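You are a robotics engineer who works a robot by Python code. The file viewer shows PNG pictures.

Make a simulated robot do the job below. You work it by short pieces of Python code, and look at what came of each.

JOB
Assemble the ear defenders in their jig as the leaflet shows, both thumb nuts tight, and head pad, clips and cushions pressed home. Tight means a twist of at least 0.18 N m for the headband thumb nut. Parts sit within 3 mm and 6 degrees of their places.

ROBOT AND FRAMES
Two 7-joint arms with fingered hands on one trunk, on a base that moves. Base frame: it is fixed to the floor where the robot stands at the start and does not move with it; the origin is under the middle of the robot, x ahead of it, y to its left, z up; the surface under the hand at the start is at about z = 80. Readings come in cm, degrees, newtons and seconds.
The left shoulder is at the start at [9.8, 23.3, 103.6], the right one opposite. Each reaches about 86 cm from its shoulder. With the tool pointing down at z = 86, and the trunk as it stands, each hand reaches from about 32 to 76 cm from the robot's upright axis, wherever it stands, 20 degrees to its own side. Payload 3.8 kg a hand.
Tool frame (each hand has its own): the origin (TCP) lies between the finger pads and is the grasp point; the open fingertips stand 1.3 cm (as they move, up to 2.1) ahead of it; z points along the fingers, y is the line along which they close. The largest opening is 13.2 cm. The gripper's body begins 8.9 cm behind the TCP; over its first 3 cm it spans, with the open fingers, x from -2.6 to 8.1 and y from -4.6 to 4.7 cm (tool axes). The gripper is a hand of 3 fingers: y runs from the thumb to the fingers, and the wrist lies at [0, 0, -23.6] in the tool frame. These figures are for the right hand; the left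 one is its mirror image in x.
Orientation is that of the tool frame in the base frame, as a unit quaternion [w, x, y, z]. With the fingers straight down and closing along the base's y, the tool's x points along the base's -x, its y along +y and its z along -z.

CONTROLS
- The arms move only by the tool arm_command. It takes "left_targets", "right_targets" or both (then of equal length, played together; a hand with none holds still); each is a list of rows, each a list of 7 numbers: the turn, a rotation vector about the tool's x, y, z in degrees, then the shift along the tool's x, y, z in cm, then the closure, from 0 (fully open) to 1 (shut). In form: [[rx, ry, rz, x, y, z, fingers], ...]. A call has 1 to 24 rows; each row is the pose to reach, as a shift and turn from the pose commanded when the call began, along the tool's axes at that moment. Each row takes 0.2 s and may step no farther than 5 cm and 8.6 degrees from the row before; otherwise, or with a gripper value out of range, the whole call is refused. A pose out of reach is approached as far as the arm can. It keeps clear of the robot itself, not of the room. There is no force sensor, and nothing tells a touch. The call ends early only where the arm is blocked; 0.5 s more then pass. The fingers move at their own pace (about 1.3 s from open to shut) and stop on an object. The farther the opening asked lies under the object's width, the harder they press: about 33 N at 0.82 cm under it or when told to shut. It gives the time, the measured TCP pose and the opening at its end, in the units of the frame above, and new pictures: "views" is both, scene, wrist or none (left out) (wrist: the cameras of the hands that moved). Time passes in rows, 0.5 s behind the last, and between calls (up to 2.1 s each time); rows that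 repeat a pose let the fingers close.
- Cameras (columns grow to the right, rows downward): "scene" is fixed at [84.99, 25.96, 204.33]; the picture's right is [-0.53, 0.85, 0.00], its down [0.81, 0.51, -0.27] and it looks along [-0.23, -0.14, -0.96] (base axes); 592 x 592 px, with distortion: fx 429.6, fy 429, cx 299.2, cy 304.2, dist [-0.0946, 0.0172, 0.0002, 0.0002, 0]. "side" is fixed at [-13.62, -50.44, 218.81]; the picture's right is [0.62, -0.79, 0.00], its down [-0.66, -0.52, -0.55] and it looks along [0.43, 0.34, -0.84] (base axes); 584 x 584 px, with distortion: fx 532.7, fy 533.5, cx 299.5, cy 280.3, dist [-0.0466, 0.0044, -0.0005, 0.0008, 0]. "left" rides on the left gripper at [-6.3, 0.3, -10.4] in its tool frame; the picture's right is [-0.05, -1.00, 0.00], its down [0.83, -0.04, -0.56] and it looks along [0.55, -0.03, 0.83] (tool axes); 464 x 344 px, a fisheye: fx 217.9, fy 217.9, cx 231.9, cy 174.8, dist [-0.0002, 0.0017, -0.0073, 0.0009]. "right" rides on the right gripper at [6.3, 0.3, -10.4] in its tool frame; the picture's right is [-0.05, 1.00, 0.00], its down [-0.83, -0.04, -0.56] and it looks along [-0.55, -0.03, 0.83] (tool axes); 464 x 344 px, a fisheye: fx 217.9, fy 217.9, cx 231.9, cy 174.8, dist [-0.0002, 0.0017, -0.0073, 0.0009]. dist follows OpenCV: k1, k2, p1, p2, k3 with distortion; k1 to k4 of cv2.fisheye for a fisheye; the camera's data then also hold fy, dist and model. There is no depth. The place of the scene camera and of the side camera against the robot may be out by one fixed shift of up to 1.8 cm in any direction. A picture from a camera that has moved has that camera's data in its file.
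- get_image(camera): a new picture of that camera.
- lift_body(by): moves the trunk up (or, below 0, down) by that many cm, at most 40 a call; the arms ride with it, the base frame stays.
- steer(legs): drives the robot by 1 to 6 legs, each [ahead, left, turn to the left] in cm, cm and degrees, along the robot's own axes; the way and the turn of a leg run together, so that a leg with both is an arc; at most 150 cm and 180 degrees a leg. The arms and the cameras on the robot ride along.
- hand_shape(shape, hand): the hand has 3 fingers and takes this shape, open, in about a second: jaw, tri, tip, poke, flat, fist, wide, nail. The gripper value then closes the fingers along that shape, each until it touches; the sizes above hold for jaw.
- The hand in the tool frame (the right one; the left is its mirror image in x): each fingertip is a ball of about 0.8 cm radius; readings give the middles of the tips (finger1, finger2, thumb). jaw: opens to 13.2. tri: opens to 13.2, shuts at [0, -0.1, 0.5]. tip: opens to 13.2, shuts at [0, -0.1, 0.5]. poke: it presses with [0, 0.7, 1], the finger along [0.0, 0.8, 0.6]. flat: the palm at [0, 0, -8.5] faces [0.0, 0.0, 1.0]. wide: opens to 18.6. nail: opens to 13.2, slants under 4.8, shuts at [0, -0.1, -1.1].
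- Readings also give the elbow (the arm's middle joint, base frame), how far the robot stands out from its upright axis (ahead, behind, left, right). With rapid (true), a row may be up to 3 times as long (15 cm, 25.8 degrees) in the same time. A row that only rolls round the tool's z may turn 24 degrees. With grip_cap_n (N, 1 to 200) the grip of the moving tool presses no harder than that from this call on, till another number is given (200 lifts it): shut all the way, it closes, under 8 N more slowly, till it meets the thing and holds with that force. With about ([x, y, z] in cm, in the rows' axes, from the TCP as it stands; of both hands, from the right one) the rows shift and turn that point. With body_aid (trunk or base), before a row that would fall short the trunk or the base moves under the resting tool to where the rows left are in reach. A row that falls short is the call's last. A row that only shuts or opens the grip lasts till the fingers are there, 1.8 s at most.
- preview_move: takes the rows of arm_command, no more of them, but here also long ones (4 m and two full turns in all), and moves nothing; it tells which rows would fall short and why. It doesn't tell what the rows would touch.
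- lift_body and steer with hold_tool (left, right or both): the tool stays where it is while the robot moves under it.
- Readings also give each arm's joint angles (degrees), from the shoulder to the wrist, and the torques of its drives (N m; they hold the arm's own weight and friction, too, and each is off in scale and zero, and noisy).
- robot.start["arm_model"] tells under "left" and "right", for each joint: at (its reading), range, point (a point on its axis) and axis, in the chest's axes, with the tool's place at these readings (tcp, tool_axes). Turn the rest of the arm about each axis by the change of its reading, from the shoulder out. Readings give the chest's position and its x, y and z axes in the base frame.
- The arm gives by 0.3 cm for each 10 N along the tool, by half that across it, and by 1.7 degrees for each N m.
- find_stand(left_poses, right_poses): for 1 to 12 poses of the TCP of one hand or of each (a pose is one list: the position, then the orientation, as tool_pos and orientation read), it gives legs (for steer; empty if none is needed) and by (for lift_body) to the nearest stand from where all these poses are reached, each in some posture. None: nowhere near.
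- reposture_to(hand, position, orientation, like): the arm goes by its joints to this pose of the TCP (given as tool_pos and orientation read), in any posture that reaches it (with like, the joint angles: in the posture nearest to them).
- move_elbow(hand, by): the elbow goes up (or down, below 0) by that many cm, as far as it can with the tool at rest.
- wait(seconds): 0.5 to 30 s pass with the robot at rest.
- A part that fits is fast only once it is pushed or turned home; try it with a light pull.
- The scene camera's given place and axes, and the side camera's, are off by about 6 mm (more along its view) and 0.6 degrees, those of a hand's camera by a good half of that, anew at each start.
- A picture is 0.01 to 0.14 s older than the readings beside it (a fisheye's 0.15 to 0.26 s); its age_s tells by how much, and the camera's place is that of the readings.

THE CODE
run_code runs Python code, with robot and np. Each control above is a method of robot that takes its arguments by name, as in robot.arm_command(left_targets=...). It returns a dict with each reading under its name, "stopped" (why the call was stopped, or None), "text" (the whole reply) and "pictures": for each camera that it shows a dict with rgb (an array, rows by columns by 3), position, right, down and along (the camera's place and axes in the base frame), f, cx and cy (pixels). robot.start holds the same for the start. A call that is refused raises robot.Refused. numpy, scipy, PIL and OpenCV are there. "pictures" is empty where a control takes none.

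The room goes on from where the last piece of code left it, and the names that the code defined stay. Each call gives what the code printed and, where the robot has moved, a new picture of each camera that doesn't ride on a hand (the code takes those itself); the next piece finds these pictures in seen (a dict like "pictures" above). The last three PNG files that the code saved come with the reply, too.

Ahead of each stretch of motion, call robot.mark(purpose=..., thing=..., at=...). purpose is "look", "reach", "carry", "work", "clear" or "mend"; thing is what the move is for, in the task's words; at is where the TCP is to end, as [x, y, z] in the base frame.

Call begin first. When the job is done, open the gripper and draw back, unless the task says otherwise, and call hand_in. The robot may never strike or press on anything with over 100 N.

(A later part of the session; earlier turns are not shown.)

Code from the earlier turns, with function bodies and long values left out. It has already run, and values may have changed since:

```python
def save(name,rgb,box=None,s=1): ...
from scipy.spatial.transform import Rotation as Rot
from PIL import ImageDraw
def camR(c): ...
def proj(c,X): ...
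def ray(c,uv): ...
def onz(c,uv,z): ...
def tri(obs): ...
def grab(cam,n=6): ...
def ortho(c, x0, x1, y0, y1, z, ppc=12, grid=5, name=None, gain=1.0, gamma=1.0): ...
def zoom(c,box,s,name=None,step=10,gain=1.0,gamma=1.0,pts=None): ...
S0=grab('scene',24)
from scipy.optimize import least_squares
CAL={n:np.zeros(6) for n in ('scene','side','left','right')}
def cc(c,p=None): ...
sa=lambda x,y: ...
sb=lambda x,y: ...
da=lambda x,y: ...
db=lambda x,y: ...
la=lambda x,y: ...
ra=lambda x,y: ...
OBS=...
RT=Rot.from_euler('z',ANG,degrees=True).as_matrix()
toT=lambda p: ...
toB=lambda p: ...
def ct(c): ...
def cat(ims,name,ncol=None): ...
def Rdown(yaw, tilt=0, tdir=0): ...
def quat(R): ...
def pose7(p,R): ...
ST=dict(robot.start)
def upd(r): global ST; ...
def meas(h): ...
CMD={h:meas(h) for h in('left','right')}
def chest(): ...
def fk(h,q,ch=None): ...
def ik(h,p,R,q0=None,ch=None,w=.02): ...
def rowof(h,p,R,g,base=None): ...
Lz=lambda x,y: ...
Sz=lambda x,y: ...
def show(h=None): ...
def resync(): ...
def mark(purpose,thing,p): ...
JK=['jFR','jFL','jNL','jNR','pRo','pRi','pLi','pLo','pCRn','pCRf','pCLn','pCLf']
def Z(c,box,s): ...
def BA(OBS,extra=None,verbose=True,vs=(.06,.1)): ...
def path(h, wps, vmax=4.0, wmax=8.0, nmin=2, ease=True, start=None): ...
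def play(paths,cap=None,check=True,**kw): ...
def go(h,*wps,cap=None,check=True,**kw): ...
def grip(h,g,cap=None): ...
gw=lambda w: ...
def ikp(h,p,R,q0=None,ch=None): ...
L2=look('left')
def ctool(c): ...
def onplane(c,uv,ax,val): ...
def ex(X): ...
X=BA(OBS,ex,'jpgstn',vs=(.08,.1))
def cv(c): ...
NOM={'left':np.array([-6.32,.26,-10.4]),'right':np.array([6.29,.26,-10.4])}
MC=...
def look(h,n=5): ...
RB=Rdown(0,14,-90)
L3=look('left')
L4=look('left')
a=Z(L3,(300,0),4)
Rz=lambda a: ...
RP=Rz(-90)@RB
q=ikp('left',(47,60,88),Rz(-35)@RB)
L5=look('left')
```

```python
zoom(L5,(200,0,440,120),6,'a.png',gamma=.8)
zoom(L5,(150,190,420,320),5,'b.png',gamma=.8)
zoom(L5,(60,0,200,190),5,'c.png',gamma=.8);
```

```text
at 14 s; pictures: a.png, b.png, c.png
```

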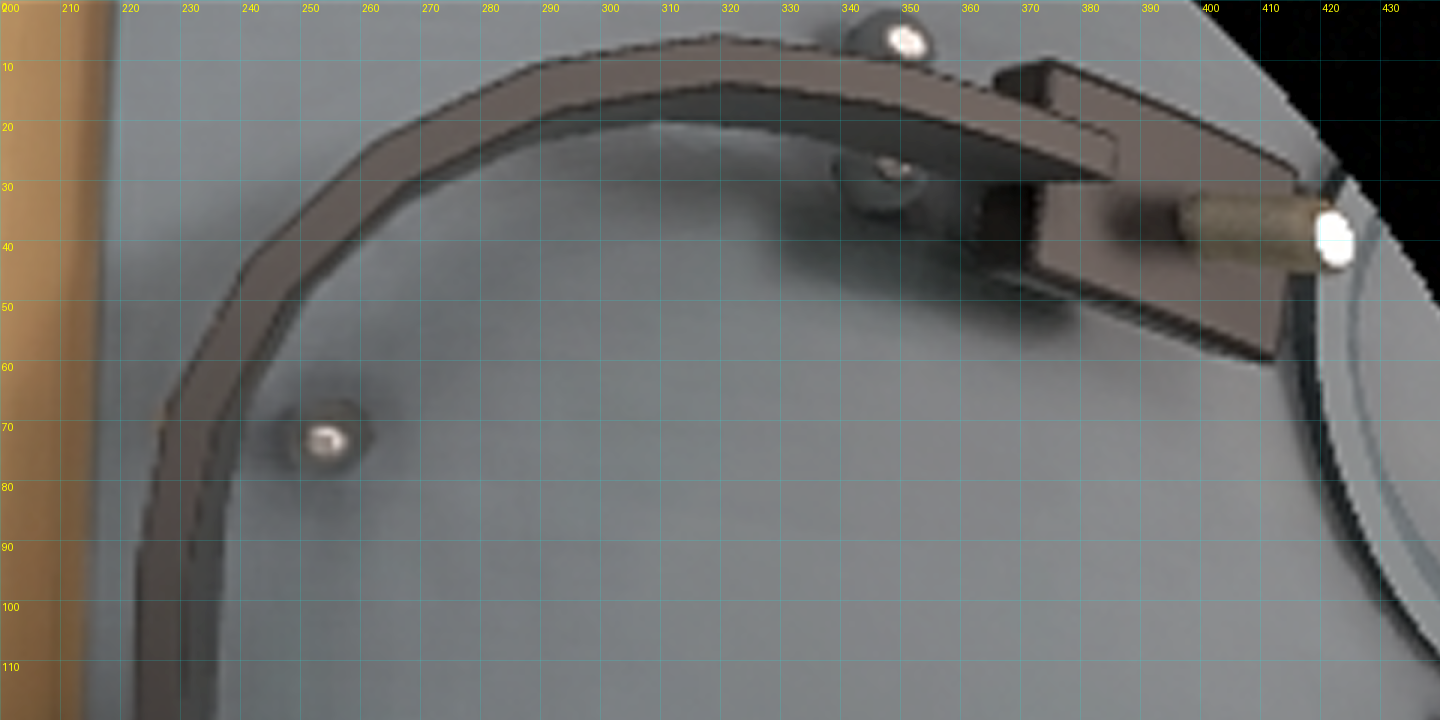

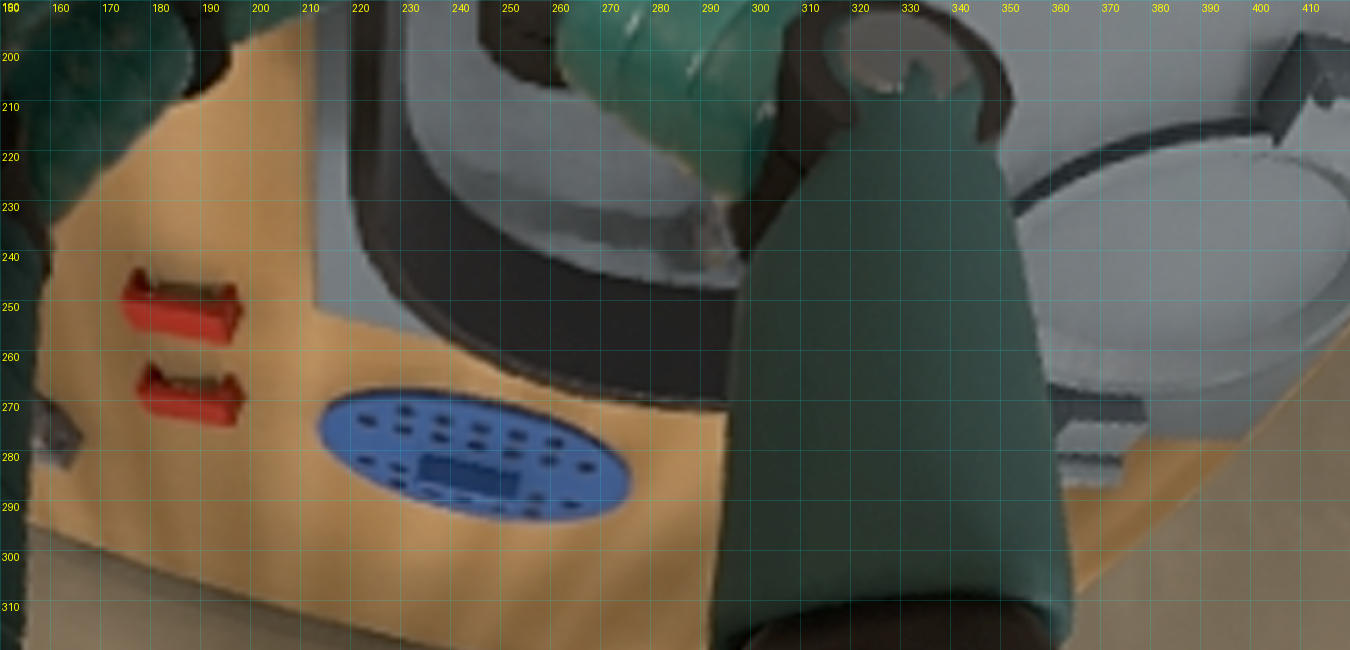

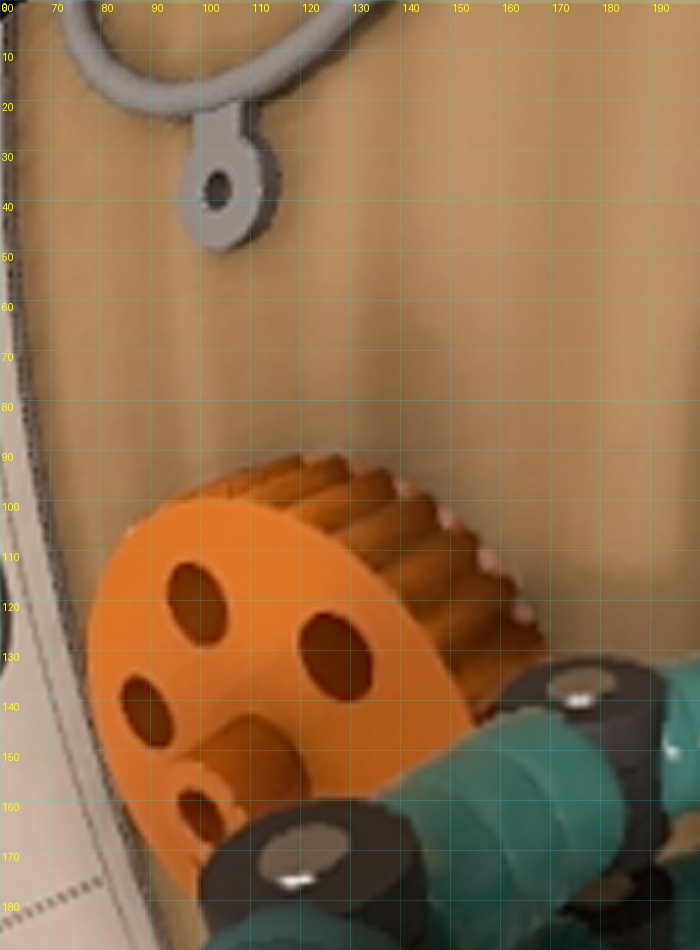

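```python
a=Z(L5,(200,0),6);b=Z(L5,(150,190),5);c_=Z(L5,(60,0),5)
for k,v in {'pCRn':a(326,441),'pRo':a(908,40),'pRi':a(894,165),'jFL':b(315,308),'jNL':b(1244,441),'g4':b(367,421),'g1':b(366,461),'g2':b(586,467),'g3':b(571,504),'yR':c_(217,190),'oh':c_(201,816)}.items(): OBS[k].append(v)
X=BA(OBS,ex,'jpgsnyo',vs=(.08,.1))
for c in (L3,L5): print(c['tool'][0].round(2),c['read'][0].round(2),c['cmd'][0].round(2))
```

```text
scene [-0.98 -0.25 -0.45 -0.75  0.21  0.16] [0.37 0.49 0.31 0.21 0.17 0.13]
side [ 1.07  0.78  0.23  0.35 -0.07  0.04] [0.57 0.59 0.47 0.2  0.19 0.15]
left [ 0.51  0.16  0.3  -0.36 -0.    0.26] [0.09 0.15 0.18 0.11 0.12 0.12]
right [ 0.07  0.01 -0.32 -0.69  0.1  -0.11] [0.14 0.18 0.21 0.2  0.14 0.14]
  view left 19 [0.12 0.02 0.05 0.02 0.05 0.02]
  view left 20 [-0.1  -0.15  0.05  0.1  -0.1   0.09]
  view right 9 [ 0.01 -0.01  0.03 -0.01 -0.02  0.02]
  view right 12 [-0.    0.02 -0.05 -0.03  0.02 -0.03]
  view left 11 [ 0.07  0.09 -0.11 -0.06 -0.01  0.08]
  view left 11 [-0.01  0.08 -0.05 -0.1   0.1  -0.37]
  view left 6 [-0.04 -0.05  0.07  0.01 -0.03  0.02]
jFR [50.82 25.67 81.15] [(0.1, 0.1), (0.3, -0.3), (-0.2, 0.2), (-0.1, 0.2), (-0.2, 0.3)]
jFL [50.83 55.43 81.14] [(0.1, 0.7), (-0.2, -0.4), (0.1, -0.1), (0.3, -0.3), (0.1, -0.5), (0.4, 0.1), (0.4, 0.1)]
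jNL [27.03 55.4  81.17] [(-0.2, -0.2), (-0.2, 0.0), (0.3, 0.3), (0.4, -0.0), (-0.3, -0.0), (-0.4, 0.1), (-0.8, 0.1)]
jNR [27.09 25.6  81.17] [(-0.0, -0.3), (-0.0, 0.3), (0.2, -0.6), (0.0, 0.0), (-0.4, 0.2), (0.0, -0.0)]
nut2 [32.88 73.25 81.76] [(-0.0, 0.2), (-0.7, 0.1), (0.2, 0.4), (0.3, 0.1), (-0.0, -0.0), (-0.0, 0.0)]
nut1 [48.82 -4.44 81.62] [(0.1, 0.4), (-0.1, 0.2), (-0.0, -0.1), (0.4, 0.0)]
pRo [43.04 31.38 82.08] [(0.3, -0.2), (0.0, 0.3), (0.3, 0.1), (-0.1, 0.1), (0.2, 0.0), (-0.2, -0.1)]
pRi [43.04 32.69 82.01] [(-0.0, -0.1), (0.1, 0.3), (-0.3, -0.4), (-0.2, -0.1), (0.1, 0.1), (-0.0, -0.1)]
pLi [43.04 48.34 82.1 ] [(-0.1, -0.1), (0.2, 0.0), (-0.1, -0.2), (-0.1, 0.1)]
pLo [43.05 49.66 82.06] [(0.2, -0.2), (0.2, 0.0), (-0.3, -0.3), (-0.0, -0.1), (0.0, -0.1)]
pCRn [48.13 36.44 82.1 ] [(-0.2, -0.2), (-0.2, -0.1), (-0.3, 0.1), (-0.0, -0.1)]
pCRf [49.5  36.4  82.04] [(-0.1, -0.0), (0.1, 0.0), (0.0, -0.3), (-0.1, 0.1)]
pCLn [48.14 44.59 82.05] [(-0.0, -0.3), (-0.0, -0.1), (-0.1, -0.0)]
pCLf [49.51 44.6  82.07] [(-0.1, 0.1), (-0.0, -0.0), (-0.0, 0.1)]
st1 [73.24 10.41 88.33] [(0.1, 0.0), (-0.1, 0.2), (-0.1, 0.4)]
st2 [73.29  5.93 88.24] [(0.2, 0.2), (-0.0, 0.3), (-0.1, 0.2)]
st3 [73.32  1.5  88.35] [(0.0, 0.2), (-0.1, -0.1), (-0.2, -0.3)]
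or1 [62.82 10.46 82.77] [(0.0, 0.0), (-0.0, 0.0)]
or3 [62.85  1.4  82.73] [(0.1, 0.0), (-0.0, 0.0)]
oh [59.85 43.53 84.41] [(-0.1, 0.0), (0.1, 0.3), (-0.0, 0.1)]
g1 [49.63 63.69 80.42] [(-0.0, -0.0), (0.0, -0.1), (-0.1, 0.0), (0.1, -0.0), (0.2, -0.1)]
g2 [43.63 61.31 80.41] [(0.1, -0.1), (-0.0, -0.1), (-0.2, 0.1), (0.1, -0.1), (0.1, 0.2)]
g3 [43.63 63.68 80.42] [(0.1, -0.2), (0.1, -0.1), (-0.1, 0.2), (0.1, -0.1), (0.1, 0.2)]
g4 [49.64 61.29 80.42] [(0.1, -0.1), (-0.1, -0.2), (-0.0, -0.1), (0.3, -0.0)]
studN [37.24 68.6  82.99] [(-0.2, 0.2), (-0.9, 0.5), (-0.2, -0.3), (0.3, -0.6)]
yR [61.26 33.47 80.59] [(-0.0, -0.4), (-0.1, -0.0), (-0.1, 0.0)]
studF [54.32 68.59 82.97] [(0.2, -0.1), (0.2, 0.7), (0.1, 0.0), (-0.1, 0.1)]
[46.11 77.23 81.91] [46.02 77.35 81.94] [46.04 77.28 81.95]
[49.07 40.8  85.16] [49.11 41.01 85.28] [48.95 40.95 85.2 ]
at 14 s; pictures: none, as the robot has not moved
```

```python
def band_curve(off,z,r=4.2,W=8.52,Lg=7.2):
    t=np.linspace(0,np.pi/2,12)
    arc=np.c_[-r+(r+off)*np.cos(t),W-r+(r+off)*np.sin(t)]
    half=np.r_[[[off,y] for y in np.linspace(0,W-r,8)[:-1]],arc,[[x,W+off] for x in np.linspace(-r,-Lg,5)[1:]]]
    full=np.r_[half[::-1]*[1,-1],half[1:]]; return np.c_[full,np.full(len(full),z)]
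def overlay(c,curves,box,s,name,gamma=.8,step=0,cols=None):
    im=zoom(c,box,s,None,step=step,gamma=gamma); d=ImageDraw.Draw(im,'RGBA')
    for i,cu in enumerate(curves):
        col=(cols or [(0,255,0,200),(255,0,255,200),(255,255,0,200),(0,255,255,200)])[i%(len(cols) if cols else 4)]
        uv=(proj(c,np.array(cu).reshape(-1,3))-box[:2])*s
        if len(uv)==1: d.ellipse([uv[0,0]-2,uv[0,1]-2,uv[0,0]+2,uv[0,1]+2],fill=col)
        else: d.line([tuple(p) for p in uv],fill=col,width=1)
    if name: im.save(name)
    return im
def place(M,p,R): return np.asarray(M)@R.T+p
pB0=np.array([45.78,76.82,80.08]);RB0=Rz(90)
def bandcv(p,R,H=2.0): return [place(band_curve(o,z),p,R) for o,z in((.2,H),(-.2,H),(-.2,0))]+[place([[-8.22,s*8.53,2.9]],p,R) for s in(1,-1)]
overlay(cv(L2),bandcv(pB0,RB0),(180,0,340,220),5,'a.png')
overlay(cv(L3),bandcv(pB0,RB0),(200,0,440,290),4,'b.png');
```

```text
at 14 s; pictures: a.png, b.png
```

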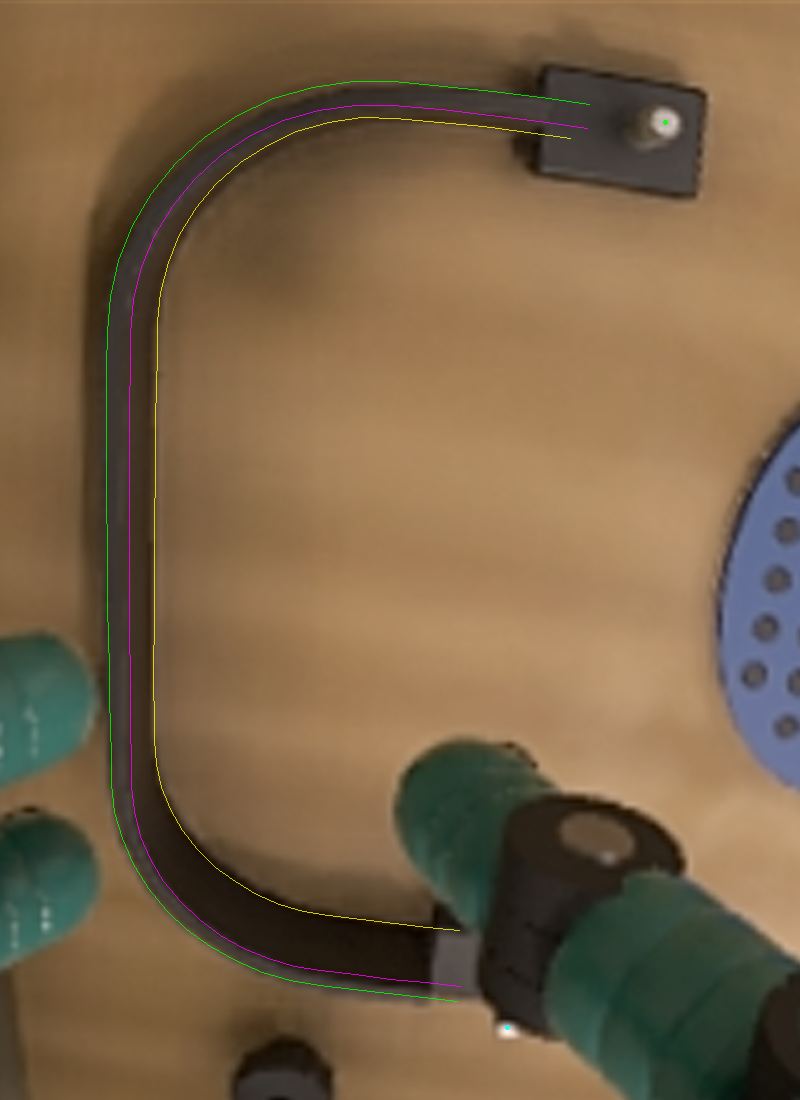

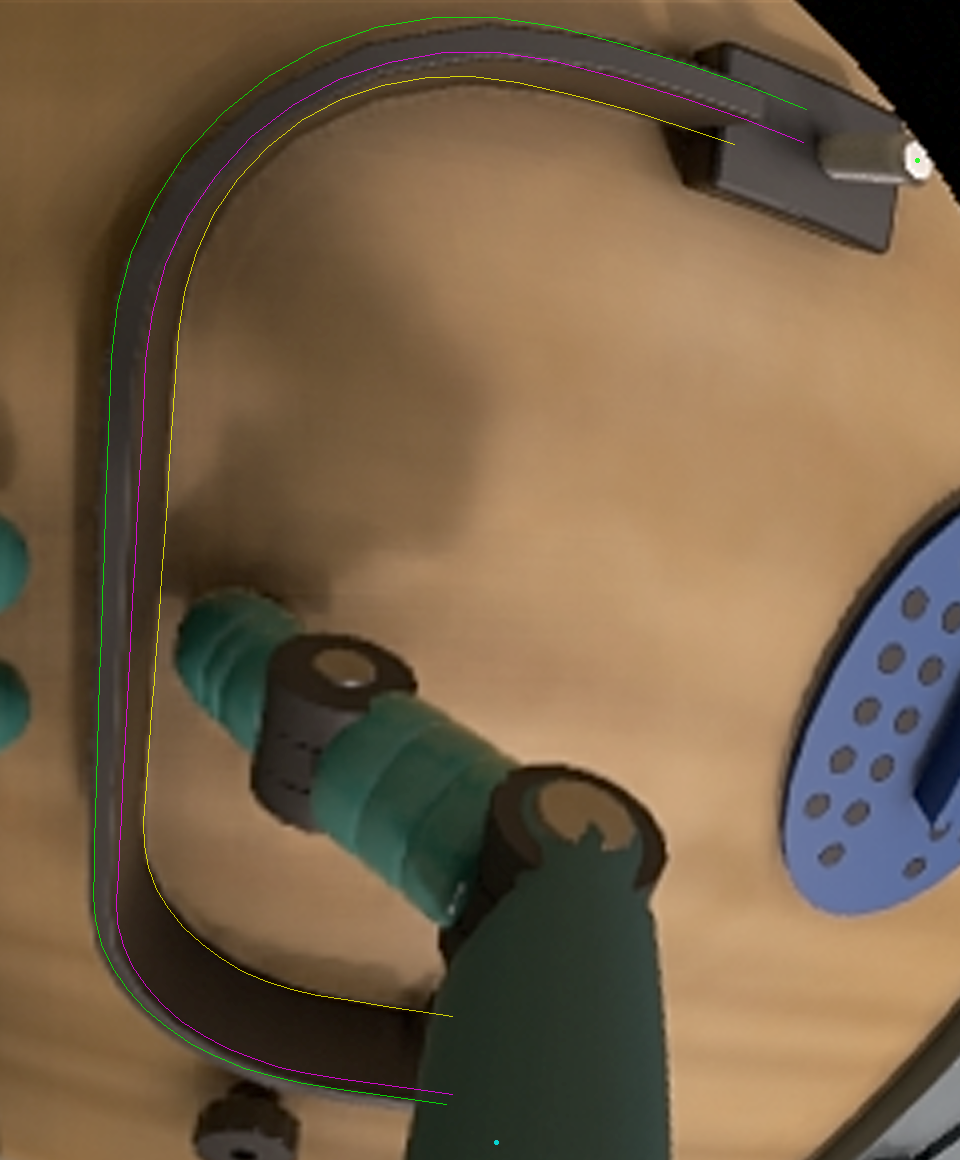

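```python
def pdist(poly,uv):
    if len(poly)==1: return np.asarray(uv)-poly[0]
    A=poly[:-1];B=poly[1:];d=B-A; t=np.clip(((uv-A)*d).sum(1)/np.maximum((d*d).sum(1),1e-9),0,1); e=uv-(A+t[:,None]*d); n=np.linalg.norm(e,axis=1); i=n.argmin()
    return np.array([n[i]*np.sign(d[i,0]*e[i,1]-d[i,1]*e[i,0])])
def fitpose(views,model,p0,R0,m0=(),sig=(1,1,1,10,10,10),msig=(),px=.5):
    # views: [(cam,[(name,uv)..])]; model(m)->dict of curves
    def f(x):
        p=p0+x[:3];R=Rot.from_rotvec(np.radians(x[3:6])).as_matrix()@R0; M=model(x[6:]); r=[]
        for c,ob in views:
            pr={k:proj(c,place(np.reshape(M[k],(-1,3)),p,R)) for k in set(k for k,_ in ob)}
            r+=[pdist(pr[k],np.array(uv))/px for k,uv in ob]
        return np.r_[np.concatenate(r),x[:6]/sig,(x[6:]-m0)/msig if len(m0) else []]
    s=least_squares(f,np.r_[np.zeros(6),m0],loss='soft_l1'); x=s.x
    sd=np.sqrt(np.diag(np.linalg.inv(s.jac.T@s.jac)))
    print('p',(p0+x[:3]).round(2),'rot',x[3:6].round(1),'m',x[6:].round(2),'sd',sd.round(2),'rms',(np.sqrt(np.mean(s.fun[:-len(x)]**2))*px).round(2))
    return p0+x[:3],Rot.from_rotvec(np.radians(x[3:6])).as_matrix()@R0,x[6:]
def O(box,s,**k): return [(n,(box[0]+p[0]/s,box[1]+p[1]/s)) for n,v in k.items() for p in v]
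def bandm(m):
    r,H,t=m; return {'ot':band_curve(t/2,H,r),'it':band_curve(-t/2,H,r),'ib':band_curve(-t/2,0,r),'sR':[[-8.22,-8.53,2.9]],'sL':[[-8.22,8.53,2.9]]}
ob3=O((200,0),4,ot=[(110,350),(165,200),(340,55),(490,23),(700,62),(95,900),(150,1020),(300,1092)],it=[(480,58),(720,108),(330,88)],ib=[(165,550),(190,280),(470,85),(650,118),(160,890),(290,988),(400,1010)],sR=[(918,160)])
ob2=O((180,0),5,ot=[(107,450),(190,170),(380,85),(170,912),(400,1001)],ib=[(156,450),(230,190),(380,120),(200,850),(400,926)],sR=[(664,122)],sL=[(508,1030)])
p_,R_,mB=fitpose([(cv(L3),ob3),(cv(L2),ob2)],bandm,pB0,RB0,(4.4,2.0,.4),(1,1,.2,.1,.1,3),(.5,.2,.05))
ob5=O((200,0),6,ot=[(135,600),(165,410),(245,265),(370,145),(535,64),(715,35),(900,60),(1100,128)],it=[(405,185),(555,108),(725,83),(900,107),(1100,175)],ib=[(215,700),(222,500),(310,300),(660,122),(900,157)],sR=[(1335,238)])+O((150,190),5,ot=[(349,100),(360,240),(430,320),(560,390),(720,412)],ib=[(405,50),(415,170),(500,240),(620,276),(735,290)])
pb,Rb,_=fitpose([(cv(L5),ob5)],lambda m:bandm(mB),np.array([49,40.8,83.3]),np.eye(3))
XT={k:toT(v) for k,v in X.items()}
tg=np.array([np.mean([XT[k][0] for k in('pCRn','pCRf','pCLn','pCLf')]),np.mean([XT[k][1] for k in('pRo','pRi','pLi','pLo')]),XT['jFL'][2]]); print('target',tg)
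overlay(cv(L5),[place(v,pb,Rb) for v in bandm(mB).values()],(200,0,440,290),4,'b.png');
```

```text
p [45.71 76.8  80.12] rot [-0.  -0.   0.4] m [4.5  2.18 0.38] sd [0.02 0.02 0.03 0.1  0.09 0.19 0.07 0.05 0.02] rms 0.62
p [48.9  41.2  83.76] rot [-0.6 -5.7  0.5] m [] sd [0.01 0.02 0.06 0.21 0.63 0.2 ] rms 0.76
target [48.8184548  40.51696701 81.13541797]
at 14 s; pictures: b.png
```

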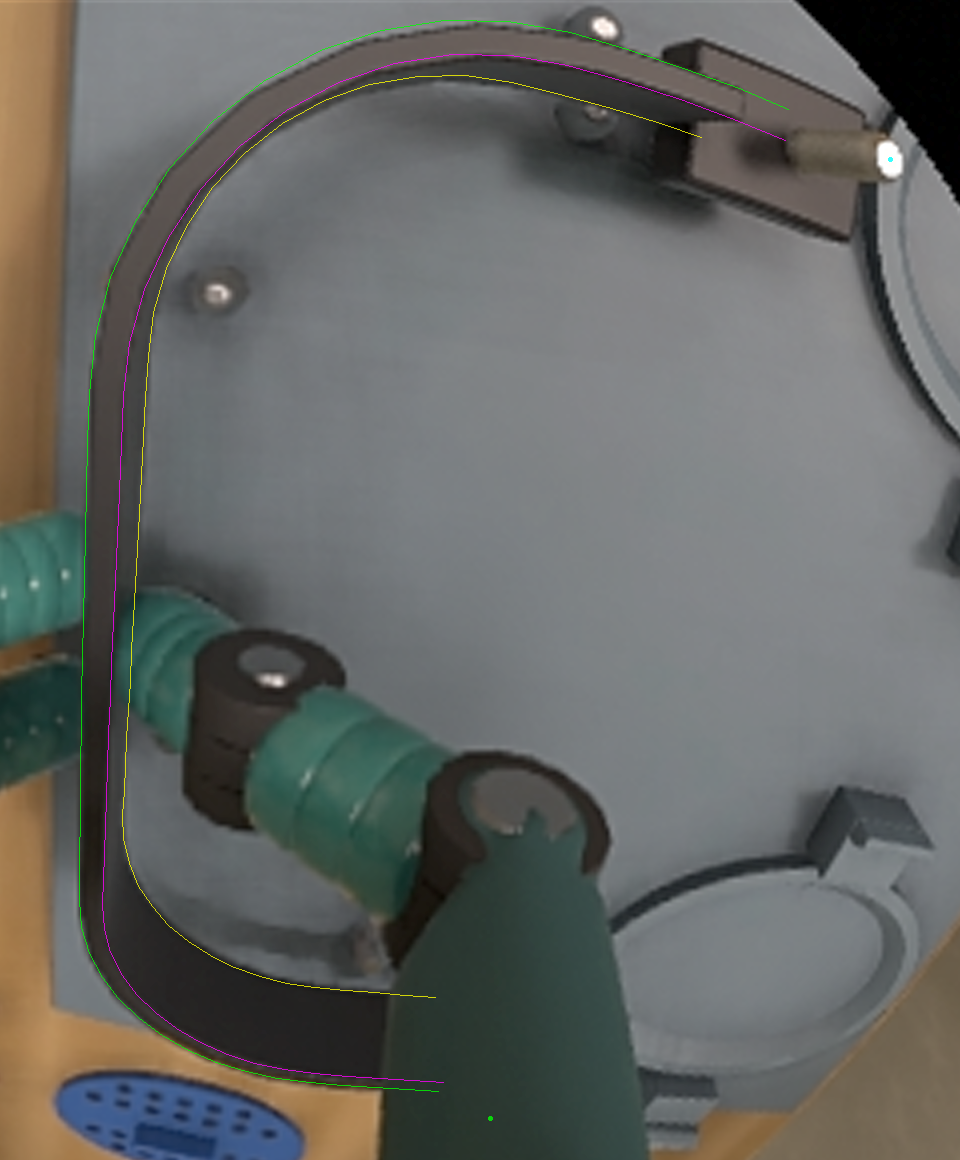

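```python
def carry(h,po,Ro,pt,Rt=np.eye(3)):
    T=Rt@Ro.T; return np.asarray(pt)+T@(CMD[h][0]-po), T@CMD[h][1]
p,R=carry('left',pb,Rb,[tg[0],tg[1],82.3])
go('left',(p,R,1,1.0))
L6=look('left')
overlay(cv(L6),[place(v,[tg[0],tg[1],82.3],np.eye(3)) for v in bandm(mB).values()]+[XT[k] for k in JK],(200,0,440,290),4,'b.png');
zoom(S0|{'rgb':grab('scene')['rgb']},(330,250,470,380),7,'a.png',step=0,gamma=.8);
```

```text
left p [49.27 40.39 83.74] dev [0.26 0.14 0.01] [-0.1  0.   0. ] w 0.16 elb [ 30.  64. 115.] q [98.8, 62.4, -84.4, 111.6, -100.4, 72.5, -115.1]
at 15 s; pictures: scene, side, b.png, a.png
```

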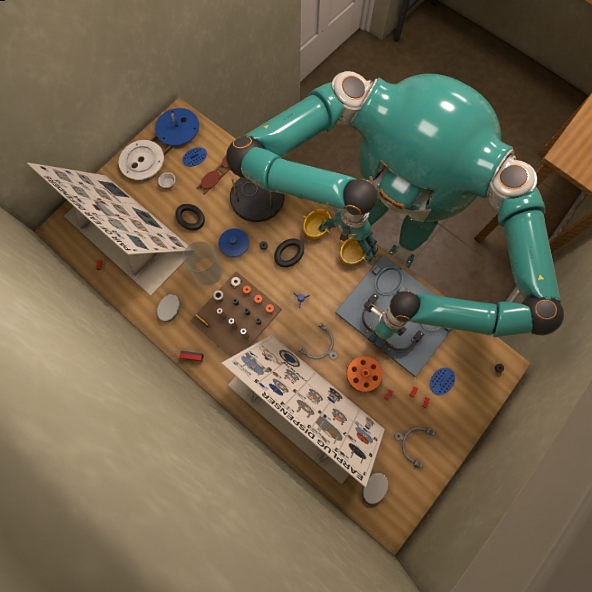

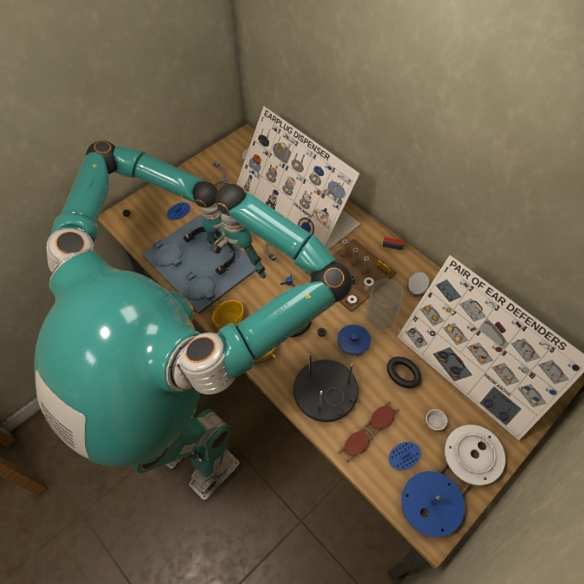

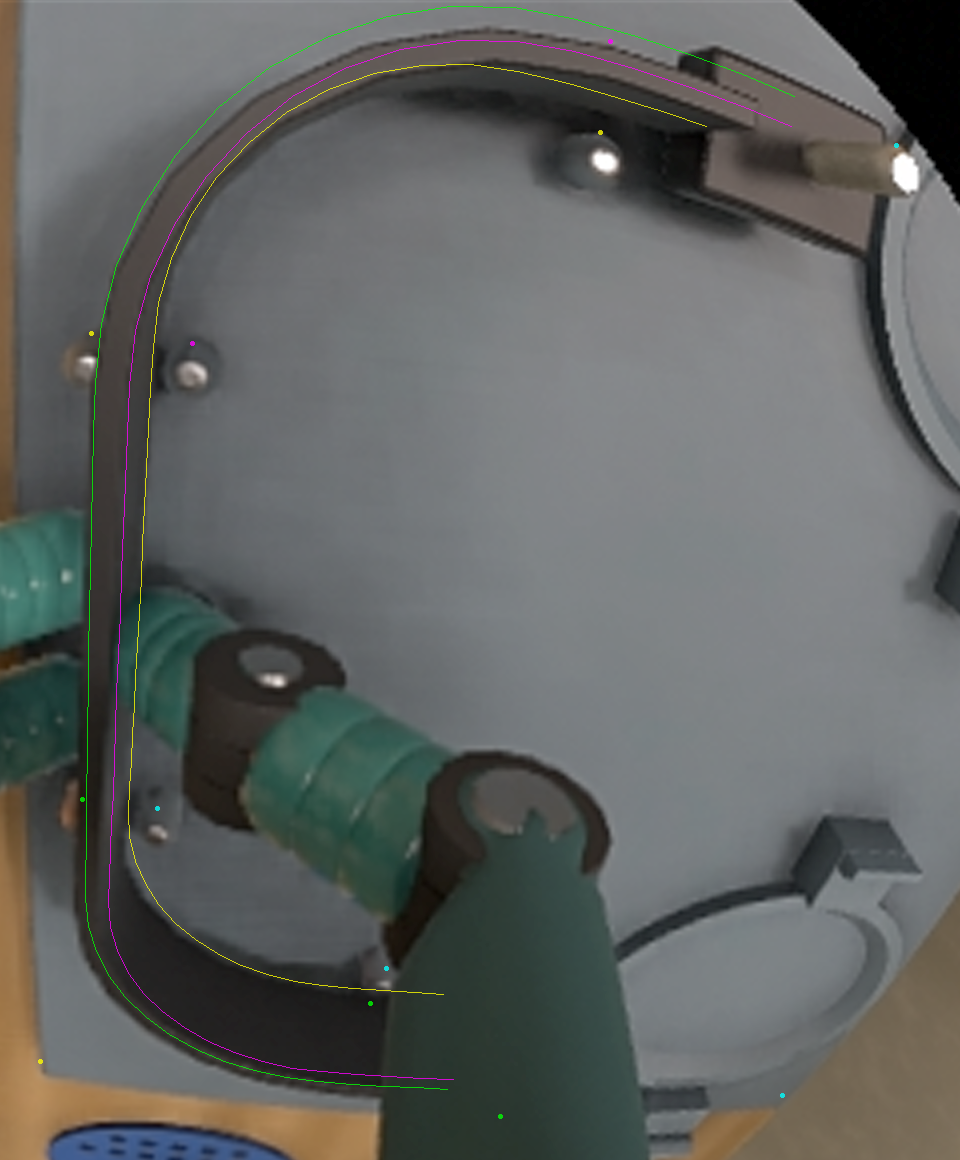

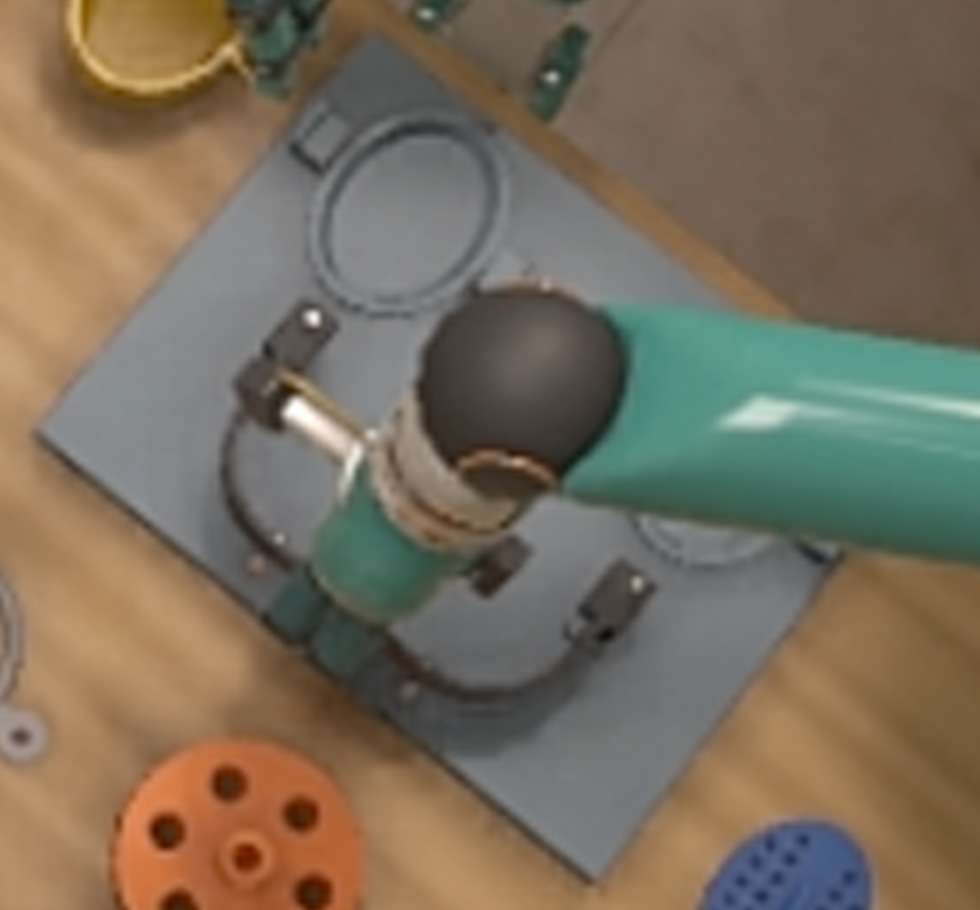

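```python
def pnp(c,ob,sig=(.15,.15,.15,.2,.2,.2),px=.4):
    P3=np.array([toB(XT[k]) if isinstance(k,str) else toB(k) for k,_ in ob]);uv=np.array([u for _,u in ob])
    f=lambda e:np.r_[((proj(cc(c,CAL[c['name']]+e),P3)-uv)/px).ravel(),e/sig]
    s=least_squares(f,np.zeros(6),loss='soft_l1'); c['e']=s.x; d=cv(c)
    print('pnp shift',(d['position']-ct(c)['position']).round(2),s.x[3:].round(2),'res',(s.fun[:-6]*px).round(1))
    return d
ob=O((200,0),4,pRi=[(604,160)],pCRn=[(191,373)],pCRf=[(86,364)],pCLn=[(158,832)],pLi=[(386,985)],jFL=[(42,1073)],jNL=[(783,1109)])
c6=pnp(L6,ob)
for k,uv in ob: OBS[k].append((L6,uv))
ob6=O((200,0),4,ot=[(86,560),(96,350),(160,185),(258,98),(490,28),(700,77),(76,900),(140,1030),(350,1096)],it=[(490,63),(720,117)],ib=[(150,450),(160,310),(230,185),(430,90),(660,124),(128,850),(230,965),(350,991)],sR=[(903,172)])
pb,Rb,_=fitpose([(c6,ob6)],lambda m:bandm(mB),np.array([48.8,40.5,82.3]),np.eye(3))
print(L6['tool'][0],L6['read'][0],L6['cmd'][0])
overlay(c6,[place(v,pb,Rb) for v in bandm(mB).values()]+[XT[k] for k in JK],(200,0,440,290),4,'b.png');
```

```text
pnp shift [-0.03 -0.38 -0.2 ] [ 0.04 -0.28 -0.  ] res [-0.  -0.4 -0.   0.3  1.  -0.2 -0.1 -0.1 -0.3  0.5  0.1  0.3 -0.4 -0.4]
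p [48.87 40.34 82.01] rot [-0.2  2.1 -0.8] m [] sd [0.02 0.03 0.08 0.26 0.77 0.26] rms 0.82
[49.18875666 40.2946272  83.71635456] [49.26705196 40.3927938  83.74      ] [49.00769808 40.24813315 83.72580128]
at 15 s; pictures: b.png
```

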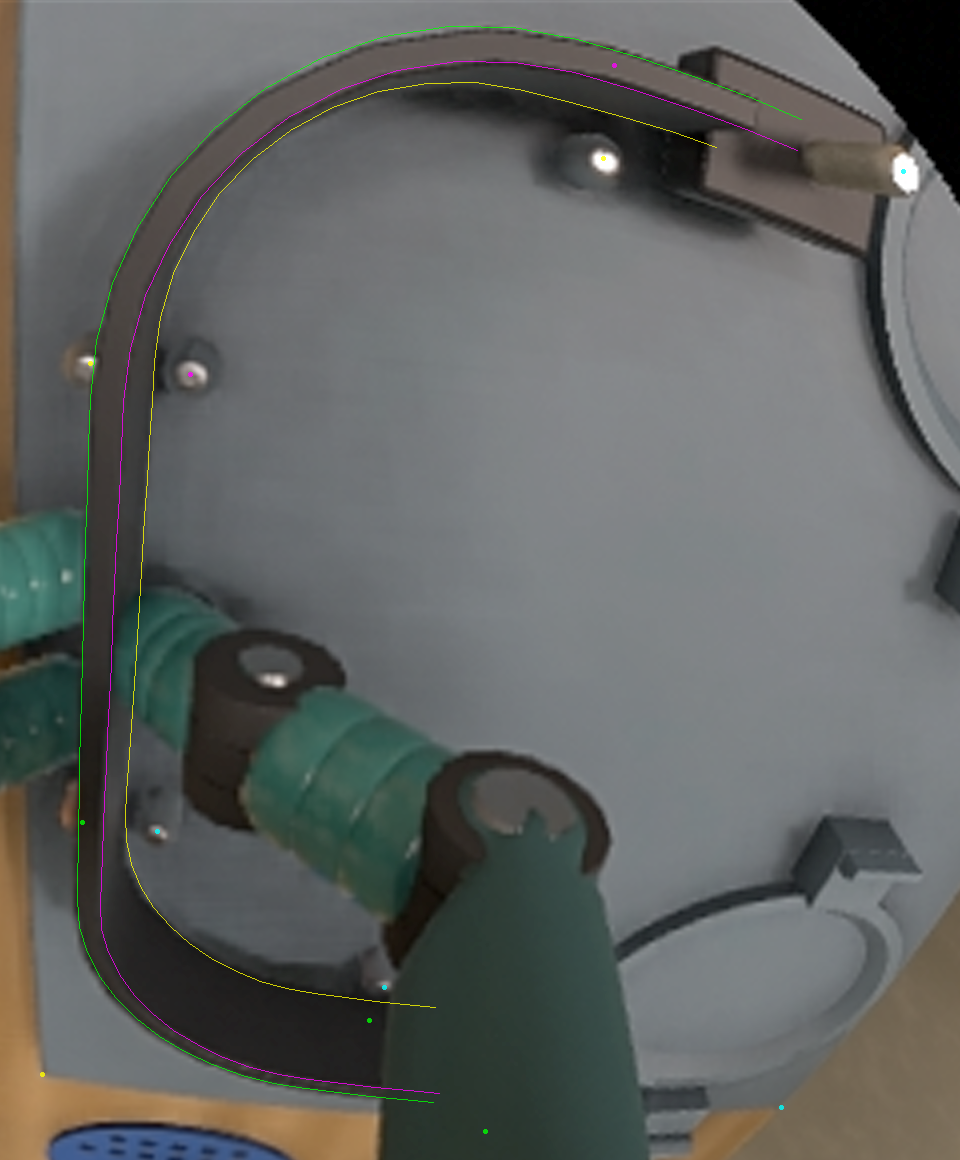

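```python
overlay(c6,[XT[k] for k in XT],(0,0,464,344),2.8,'b.png')
S1=look('scene',8)
cat([zoom(c,(325,250,470,385),5,step=10,pts=proj(cc(S0),[X[k] for k in JK])) for c in (S0,S1)],'a.png')
```

```text
at 15 s; pictures: b.png, a.png
```

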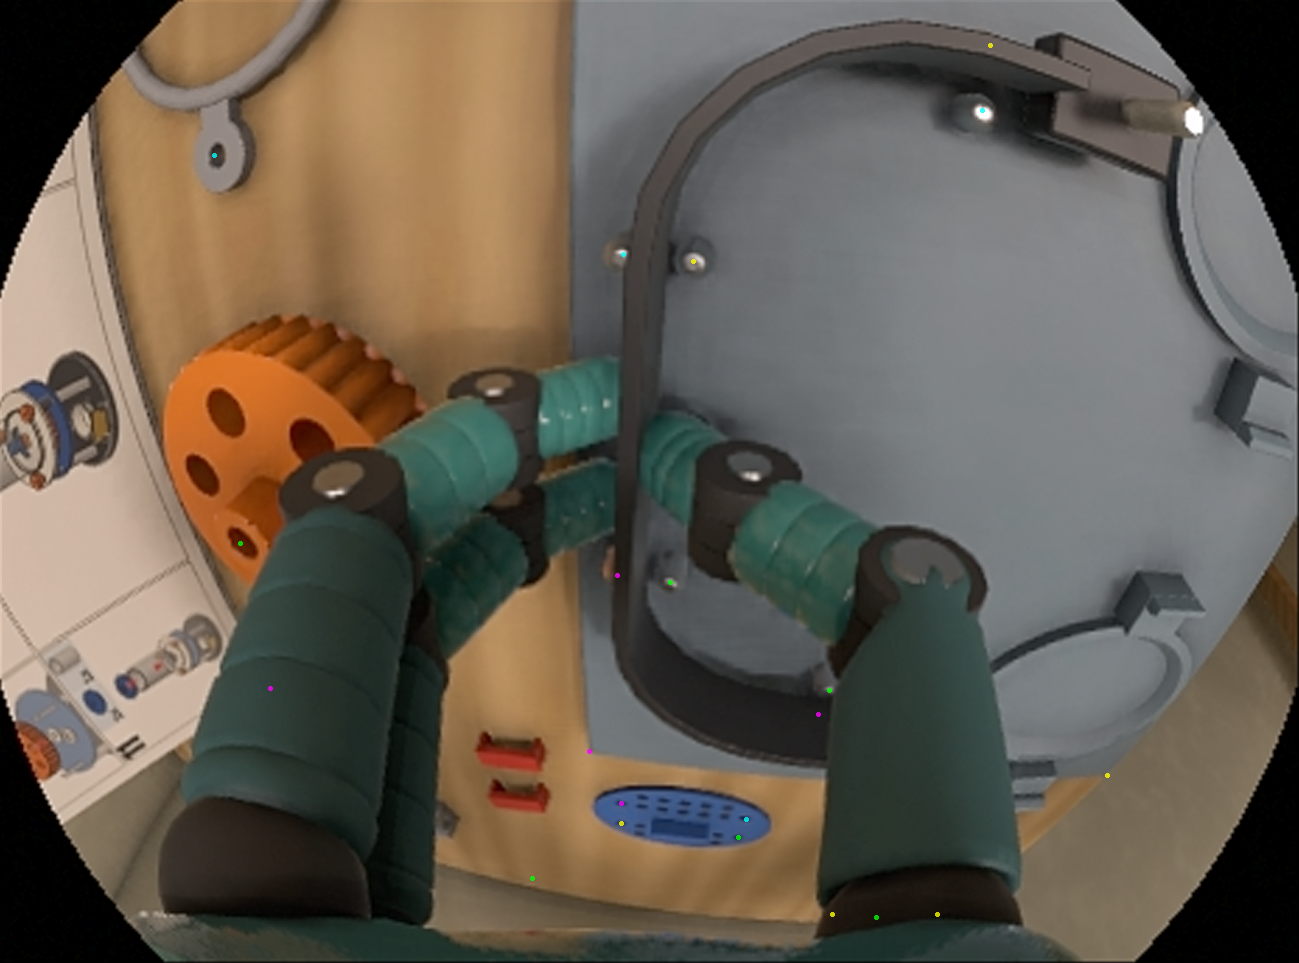

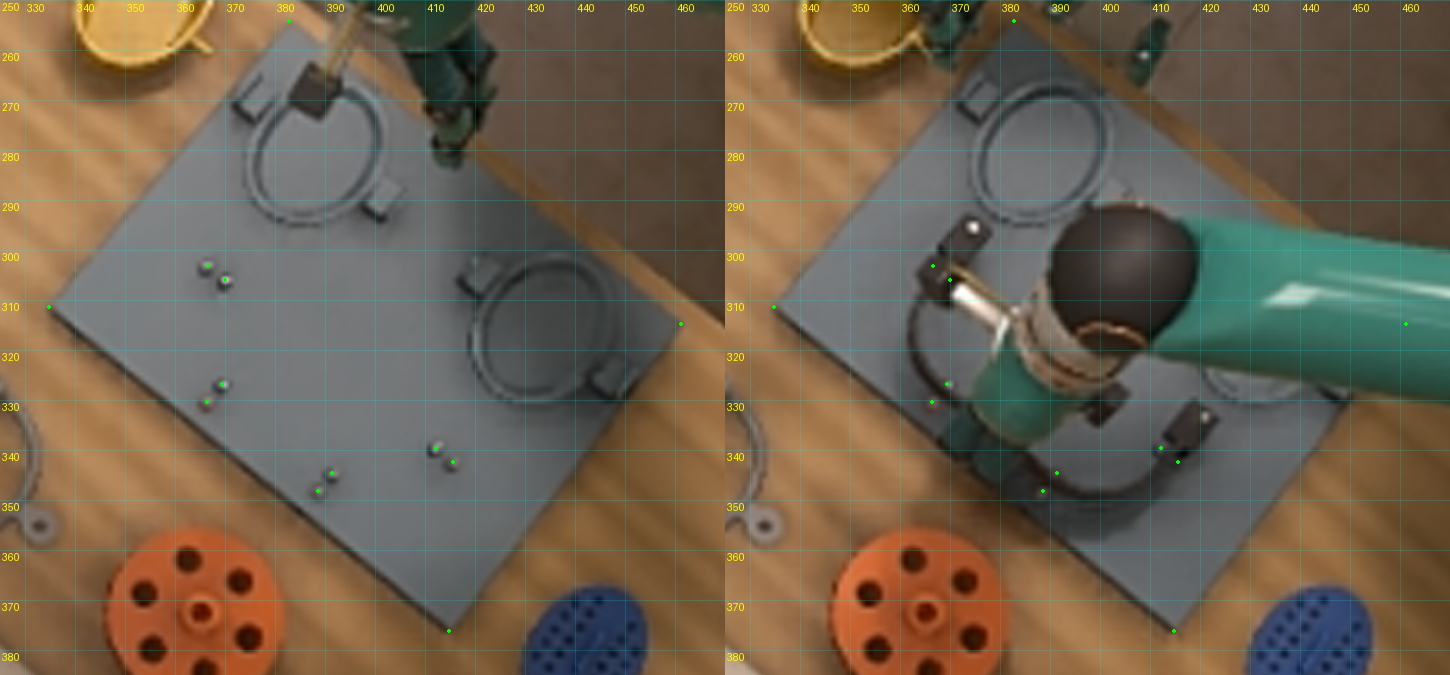

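```python
p,R=carry('left',pb,Rb,[tg[0],tg[1],81.15])
p1=p+[0,0,.6]
go('left',(p1,R,1,.5),(p,R,1,.5))
L7=look('left')
overlay(cv(L7),[place(v,tg,np.eye(3)) for v in bandm(mB).values()]+[XT[k] for k in JK],(200,0,440,290),4,'b.png');
```

```text
left p [48.97 40.52 83.07] dev [0.07 0.1  0.2 ] [-0.1 -0.1  0.2] w 0.2 elb [ 30.  65. 114.] q [97.6, 63.0, -85.0, 113.7, -104.4, 71.1, -112.1]
at 16 s; pictures: scene, side, b.png
```

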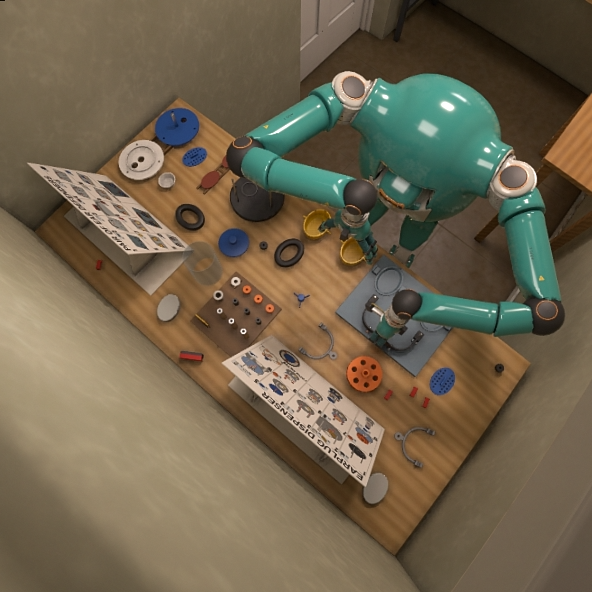

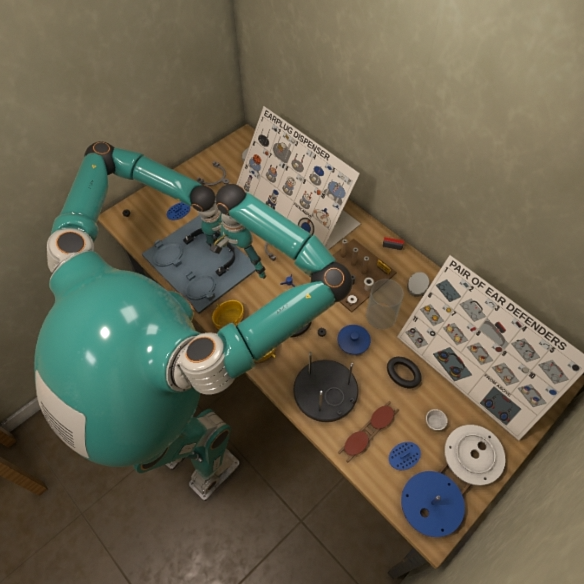

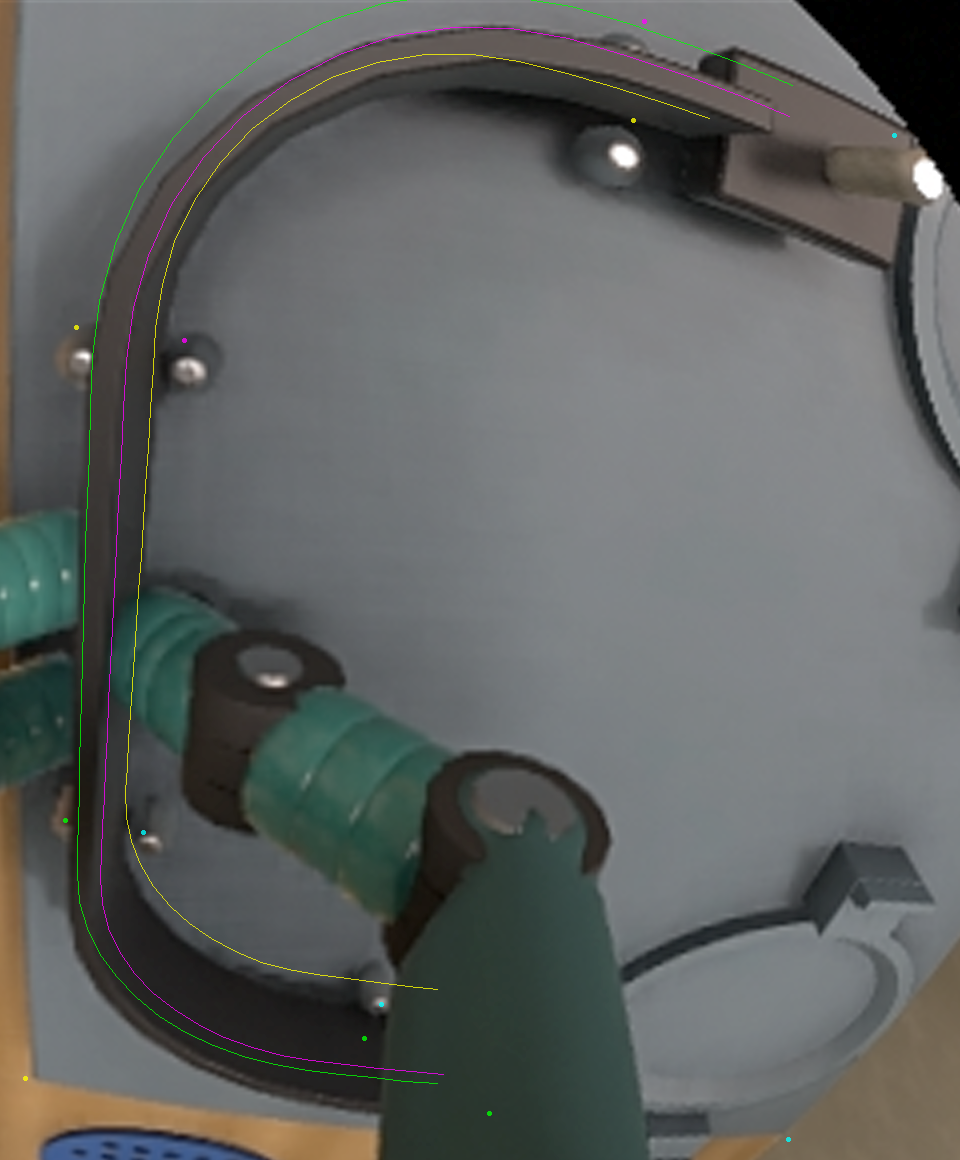

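```python
ob=O((200,0),4,pRi=[(623,156)],pCRn=[(188,369)],pCRf=[(81,359)],pCLn=[(151,841)],pLi=[(381,1003)],jFL=[(35,1076)],jNL=[(782,1135)])
c7=pnp(L7,ob,sig=(.3,.3,.3,.3,.3,.3))
ob7=O((200,0),4,ot=[(80,560),(92,350),(160,183),(258,95),(490,26),(700,68),(72,900),(140,1046),(350,1108)],it=[(490,62),(730,117)],ib=[(147,500),(165,310),(230,190),(430,90),(660,128),(128,850),(230,975),(350,1003)],sR=[(928,178)])
pb,Rb,_=fitpose([(c7,ob7)],lambda m:bandm(mB),np.array([48.8,40.5,81.2]),np.eye(3))
print(L7['tool'][0],L7['read'][0],L7['cmd'][0],ST['left_joint torques'])
overlay(c7,[place(v,pb,Rb) for v in bandm(mB).values()]+[XT[k] for k in JK],(200,0,440,290),4,'b.png');
R2=look('right'); zoom(R2,(260,0,464,200),5,'a.png',gamma=.8,pts=proj(cv(R2),[XT[k] for k in JK]))
D1=look('side',8); zoom(D1,(135,205,265,315),8,'c.png',gamma=.8,pts=proj(ct(D1),[XT[k] for k in JK]));
```

```text
pnp shift [ 0.04 -0.5   0.3 ] [-0.14 -0.13  0.24] res [-0.  -0.4  0.   0.7  0.9 -0.  -0.3 -0.4 -0.2  0.2 -0.2  0.1  0.2 -0.1]
p [48.79 40.48 81.82] rot [-0.3  2.3 -0.3] m [] sd [0.02 0.03 0.07 0.21 0.68 0.25] rms 0.91
[49.06823038 40.51021481 82.85978181] [48.96580225 40.5214352  83.07      ] [48.8914462  40.42477569 82.87098549] [11.11, 4.25, 7.02, -0.64, -0.37, -0.17, -0.12]
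at 16 s; pictures: b.png, a.png, c.png
```

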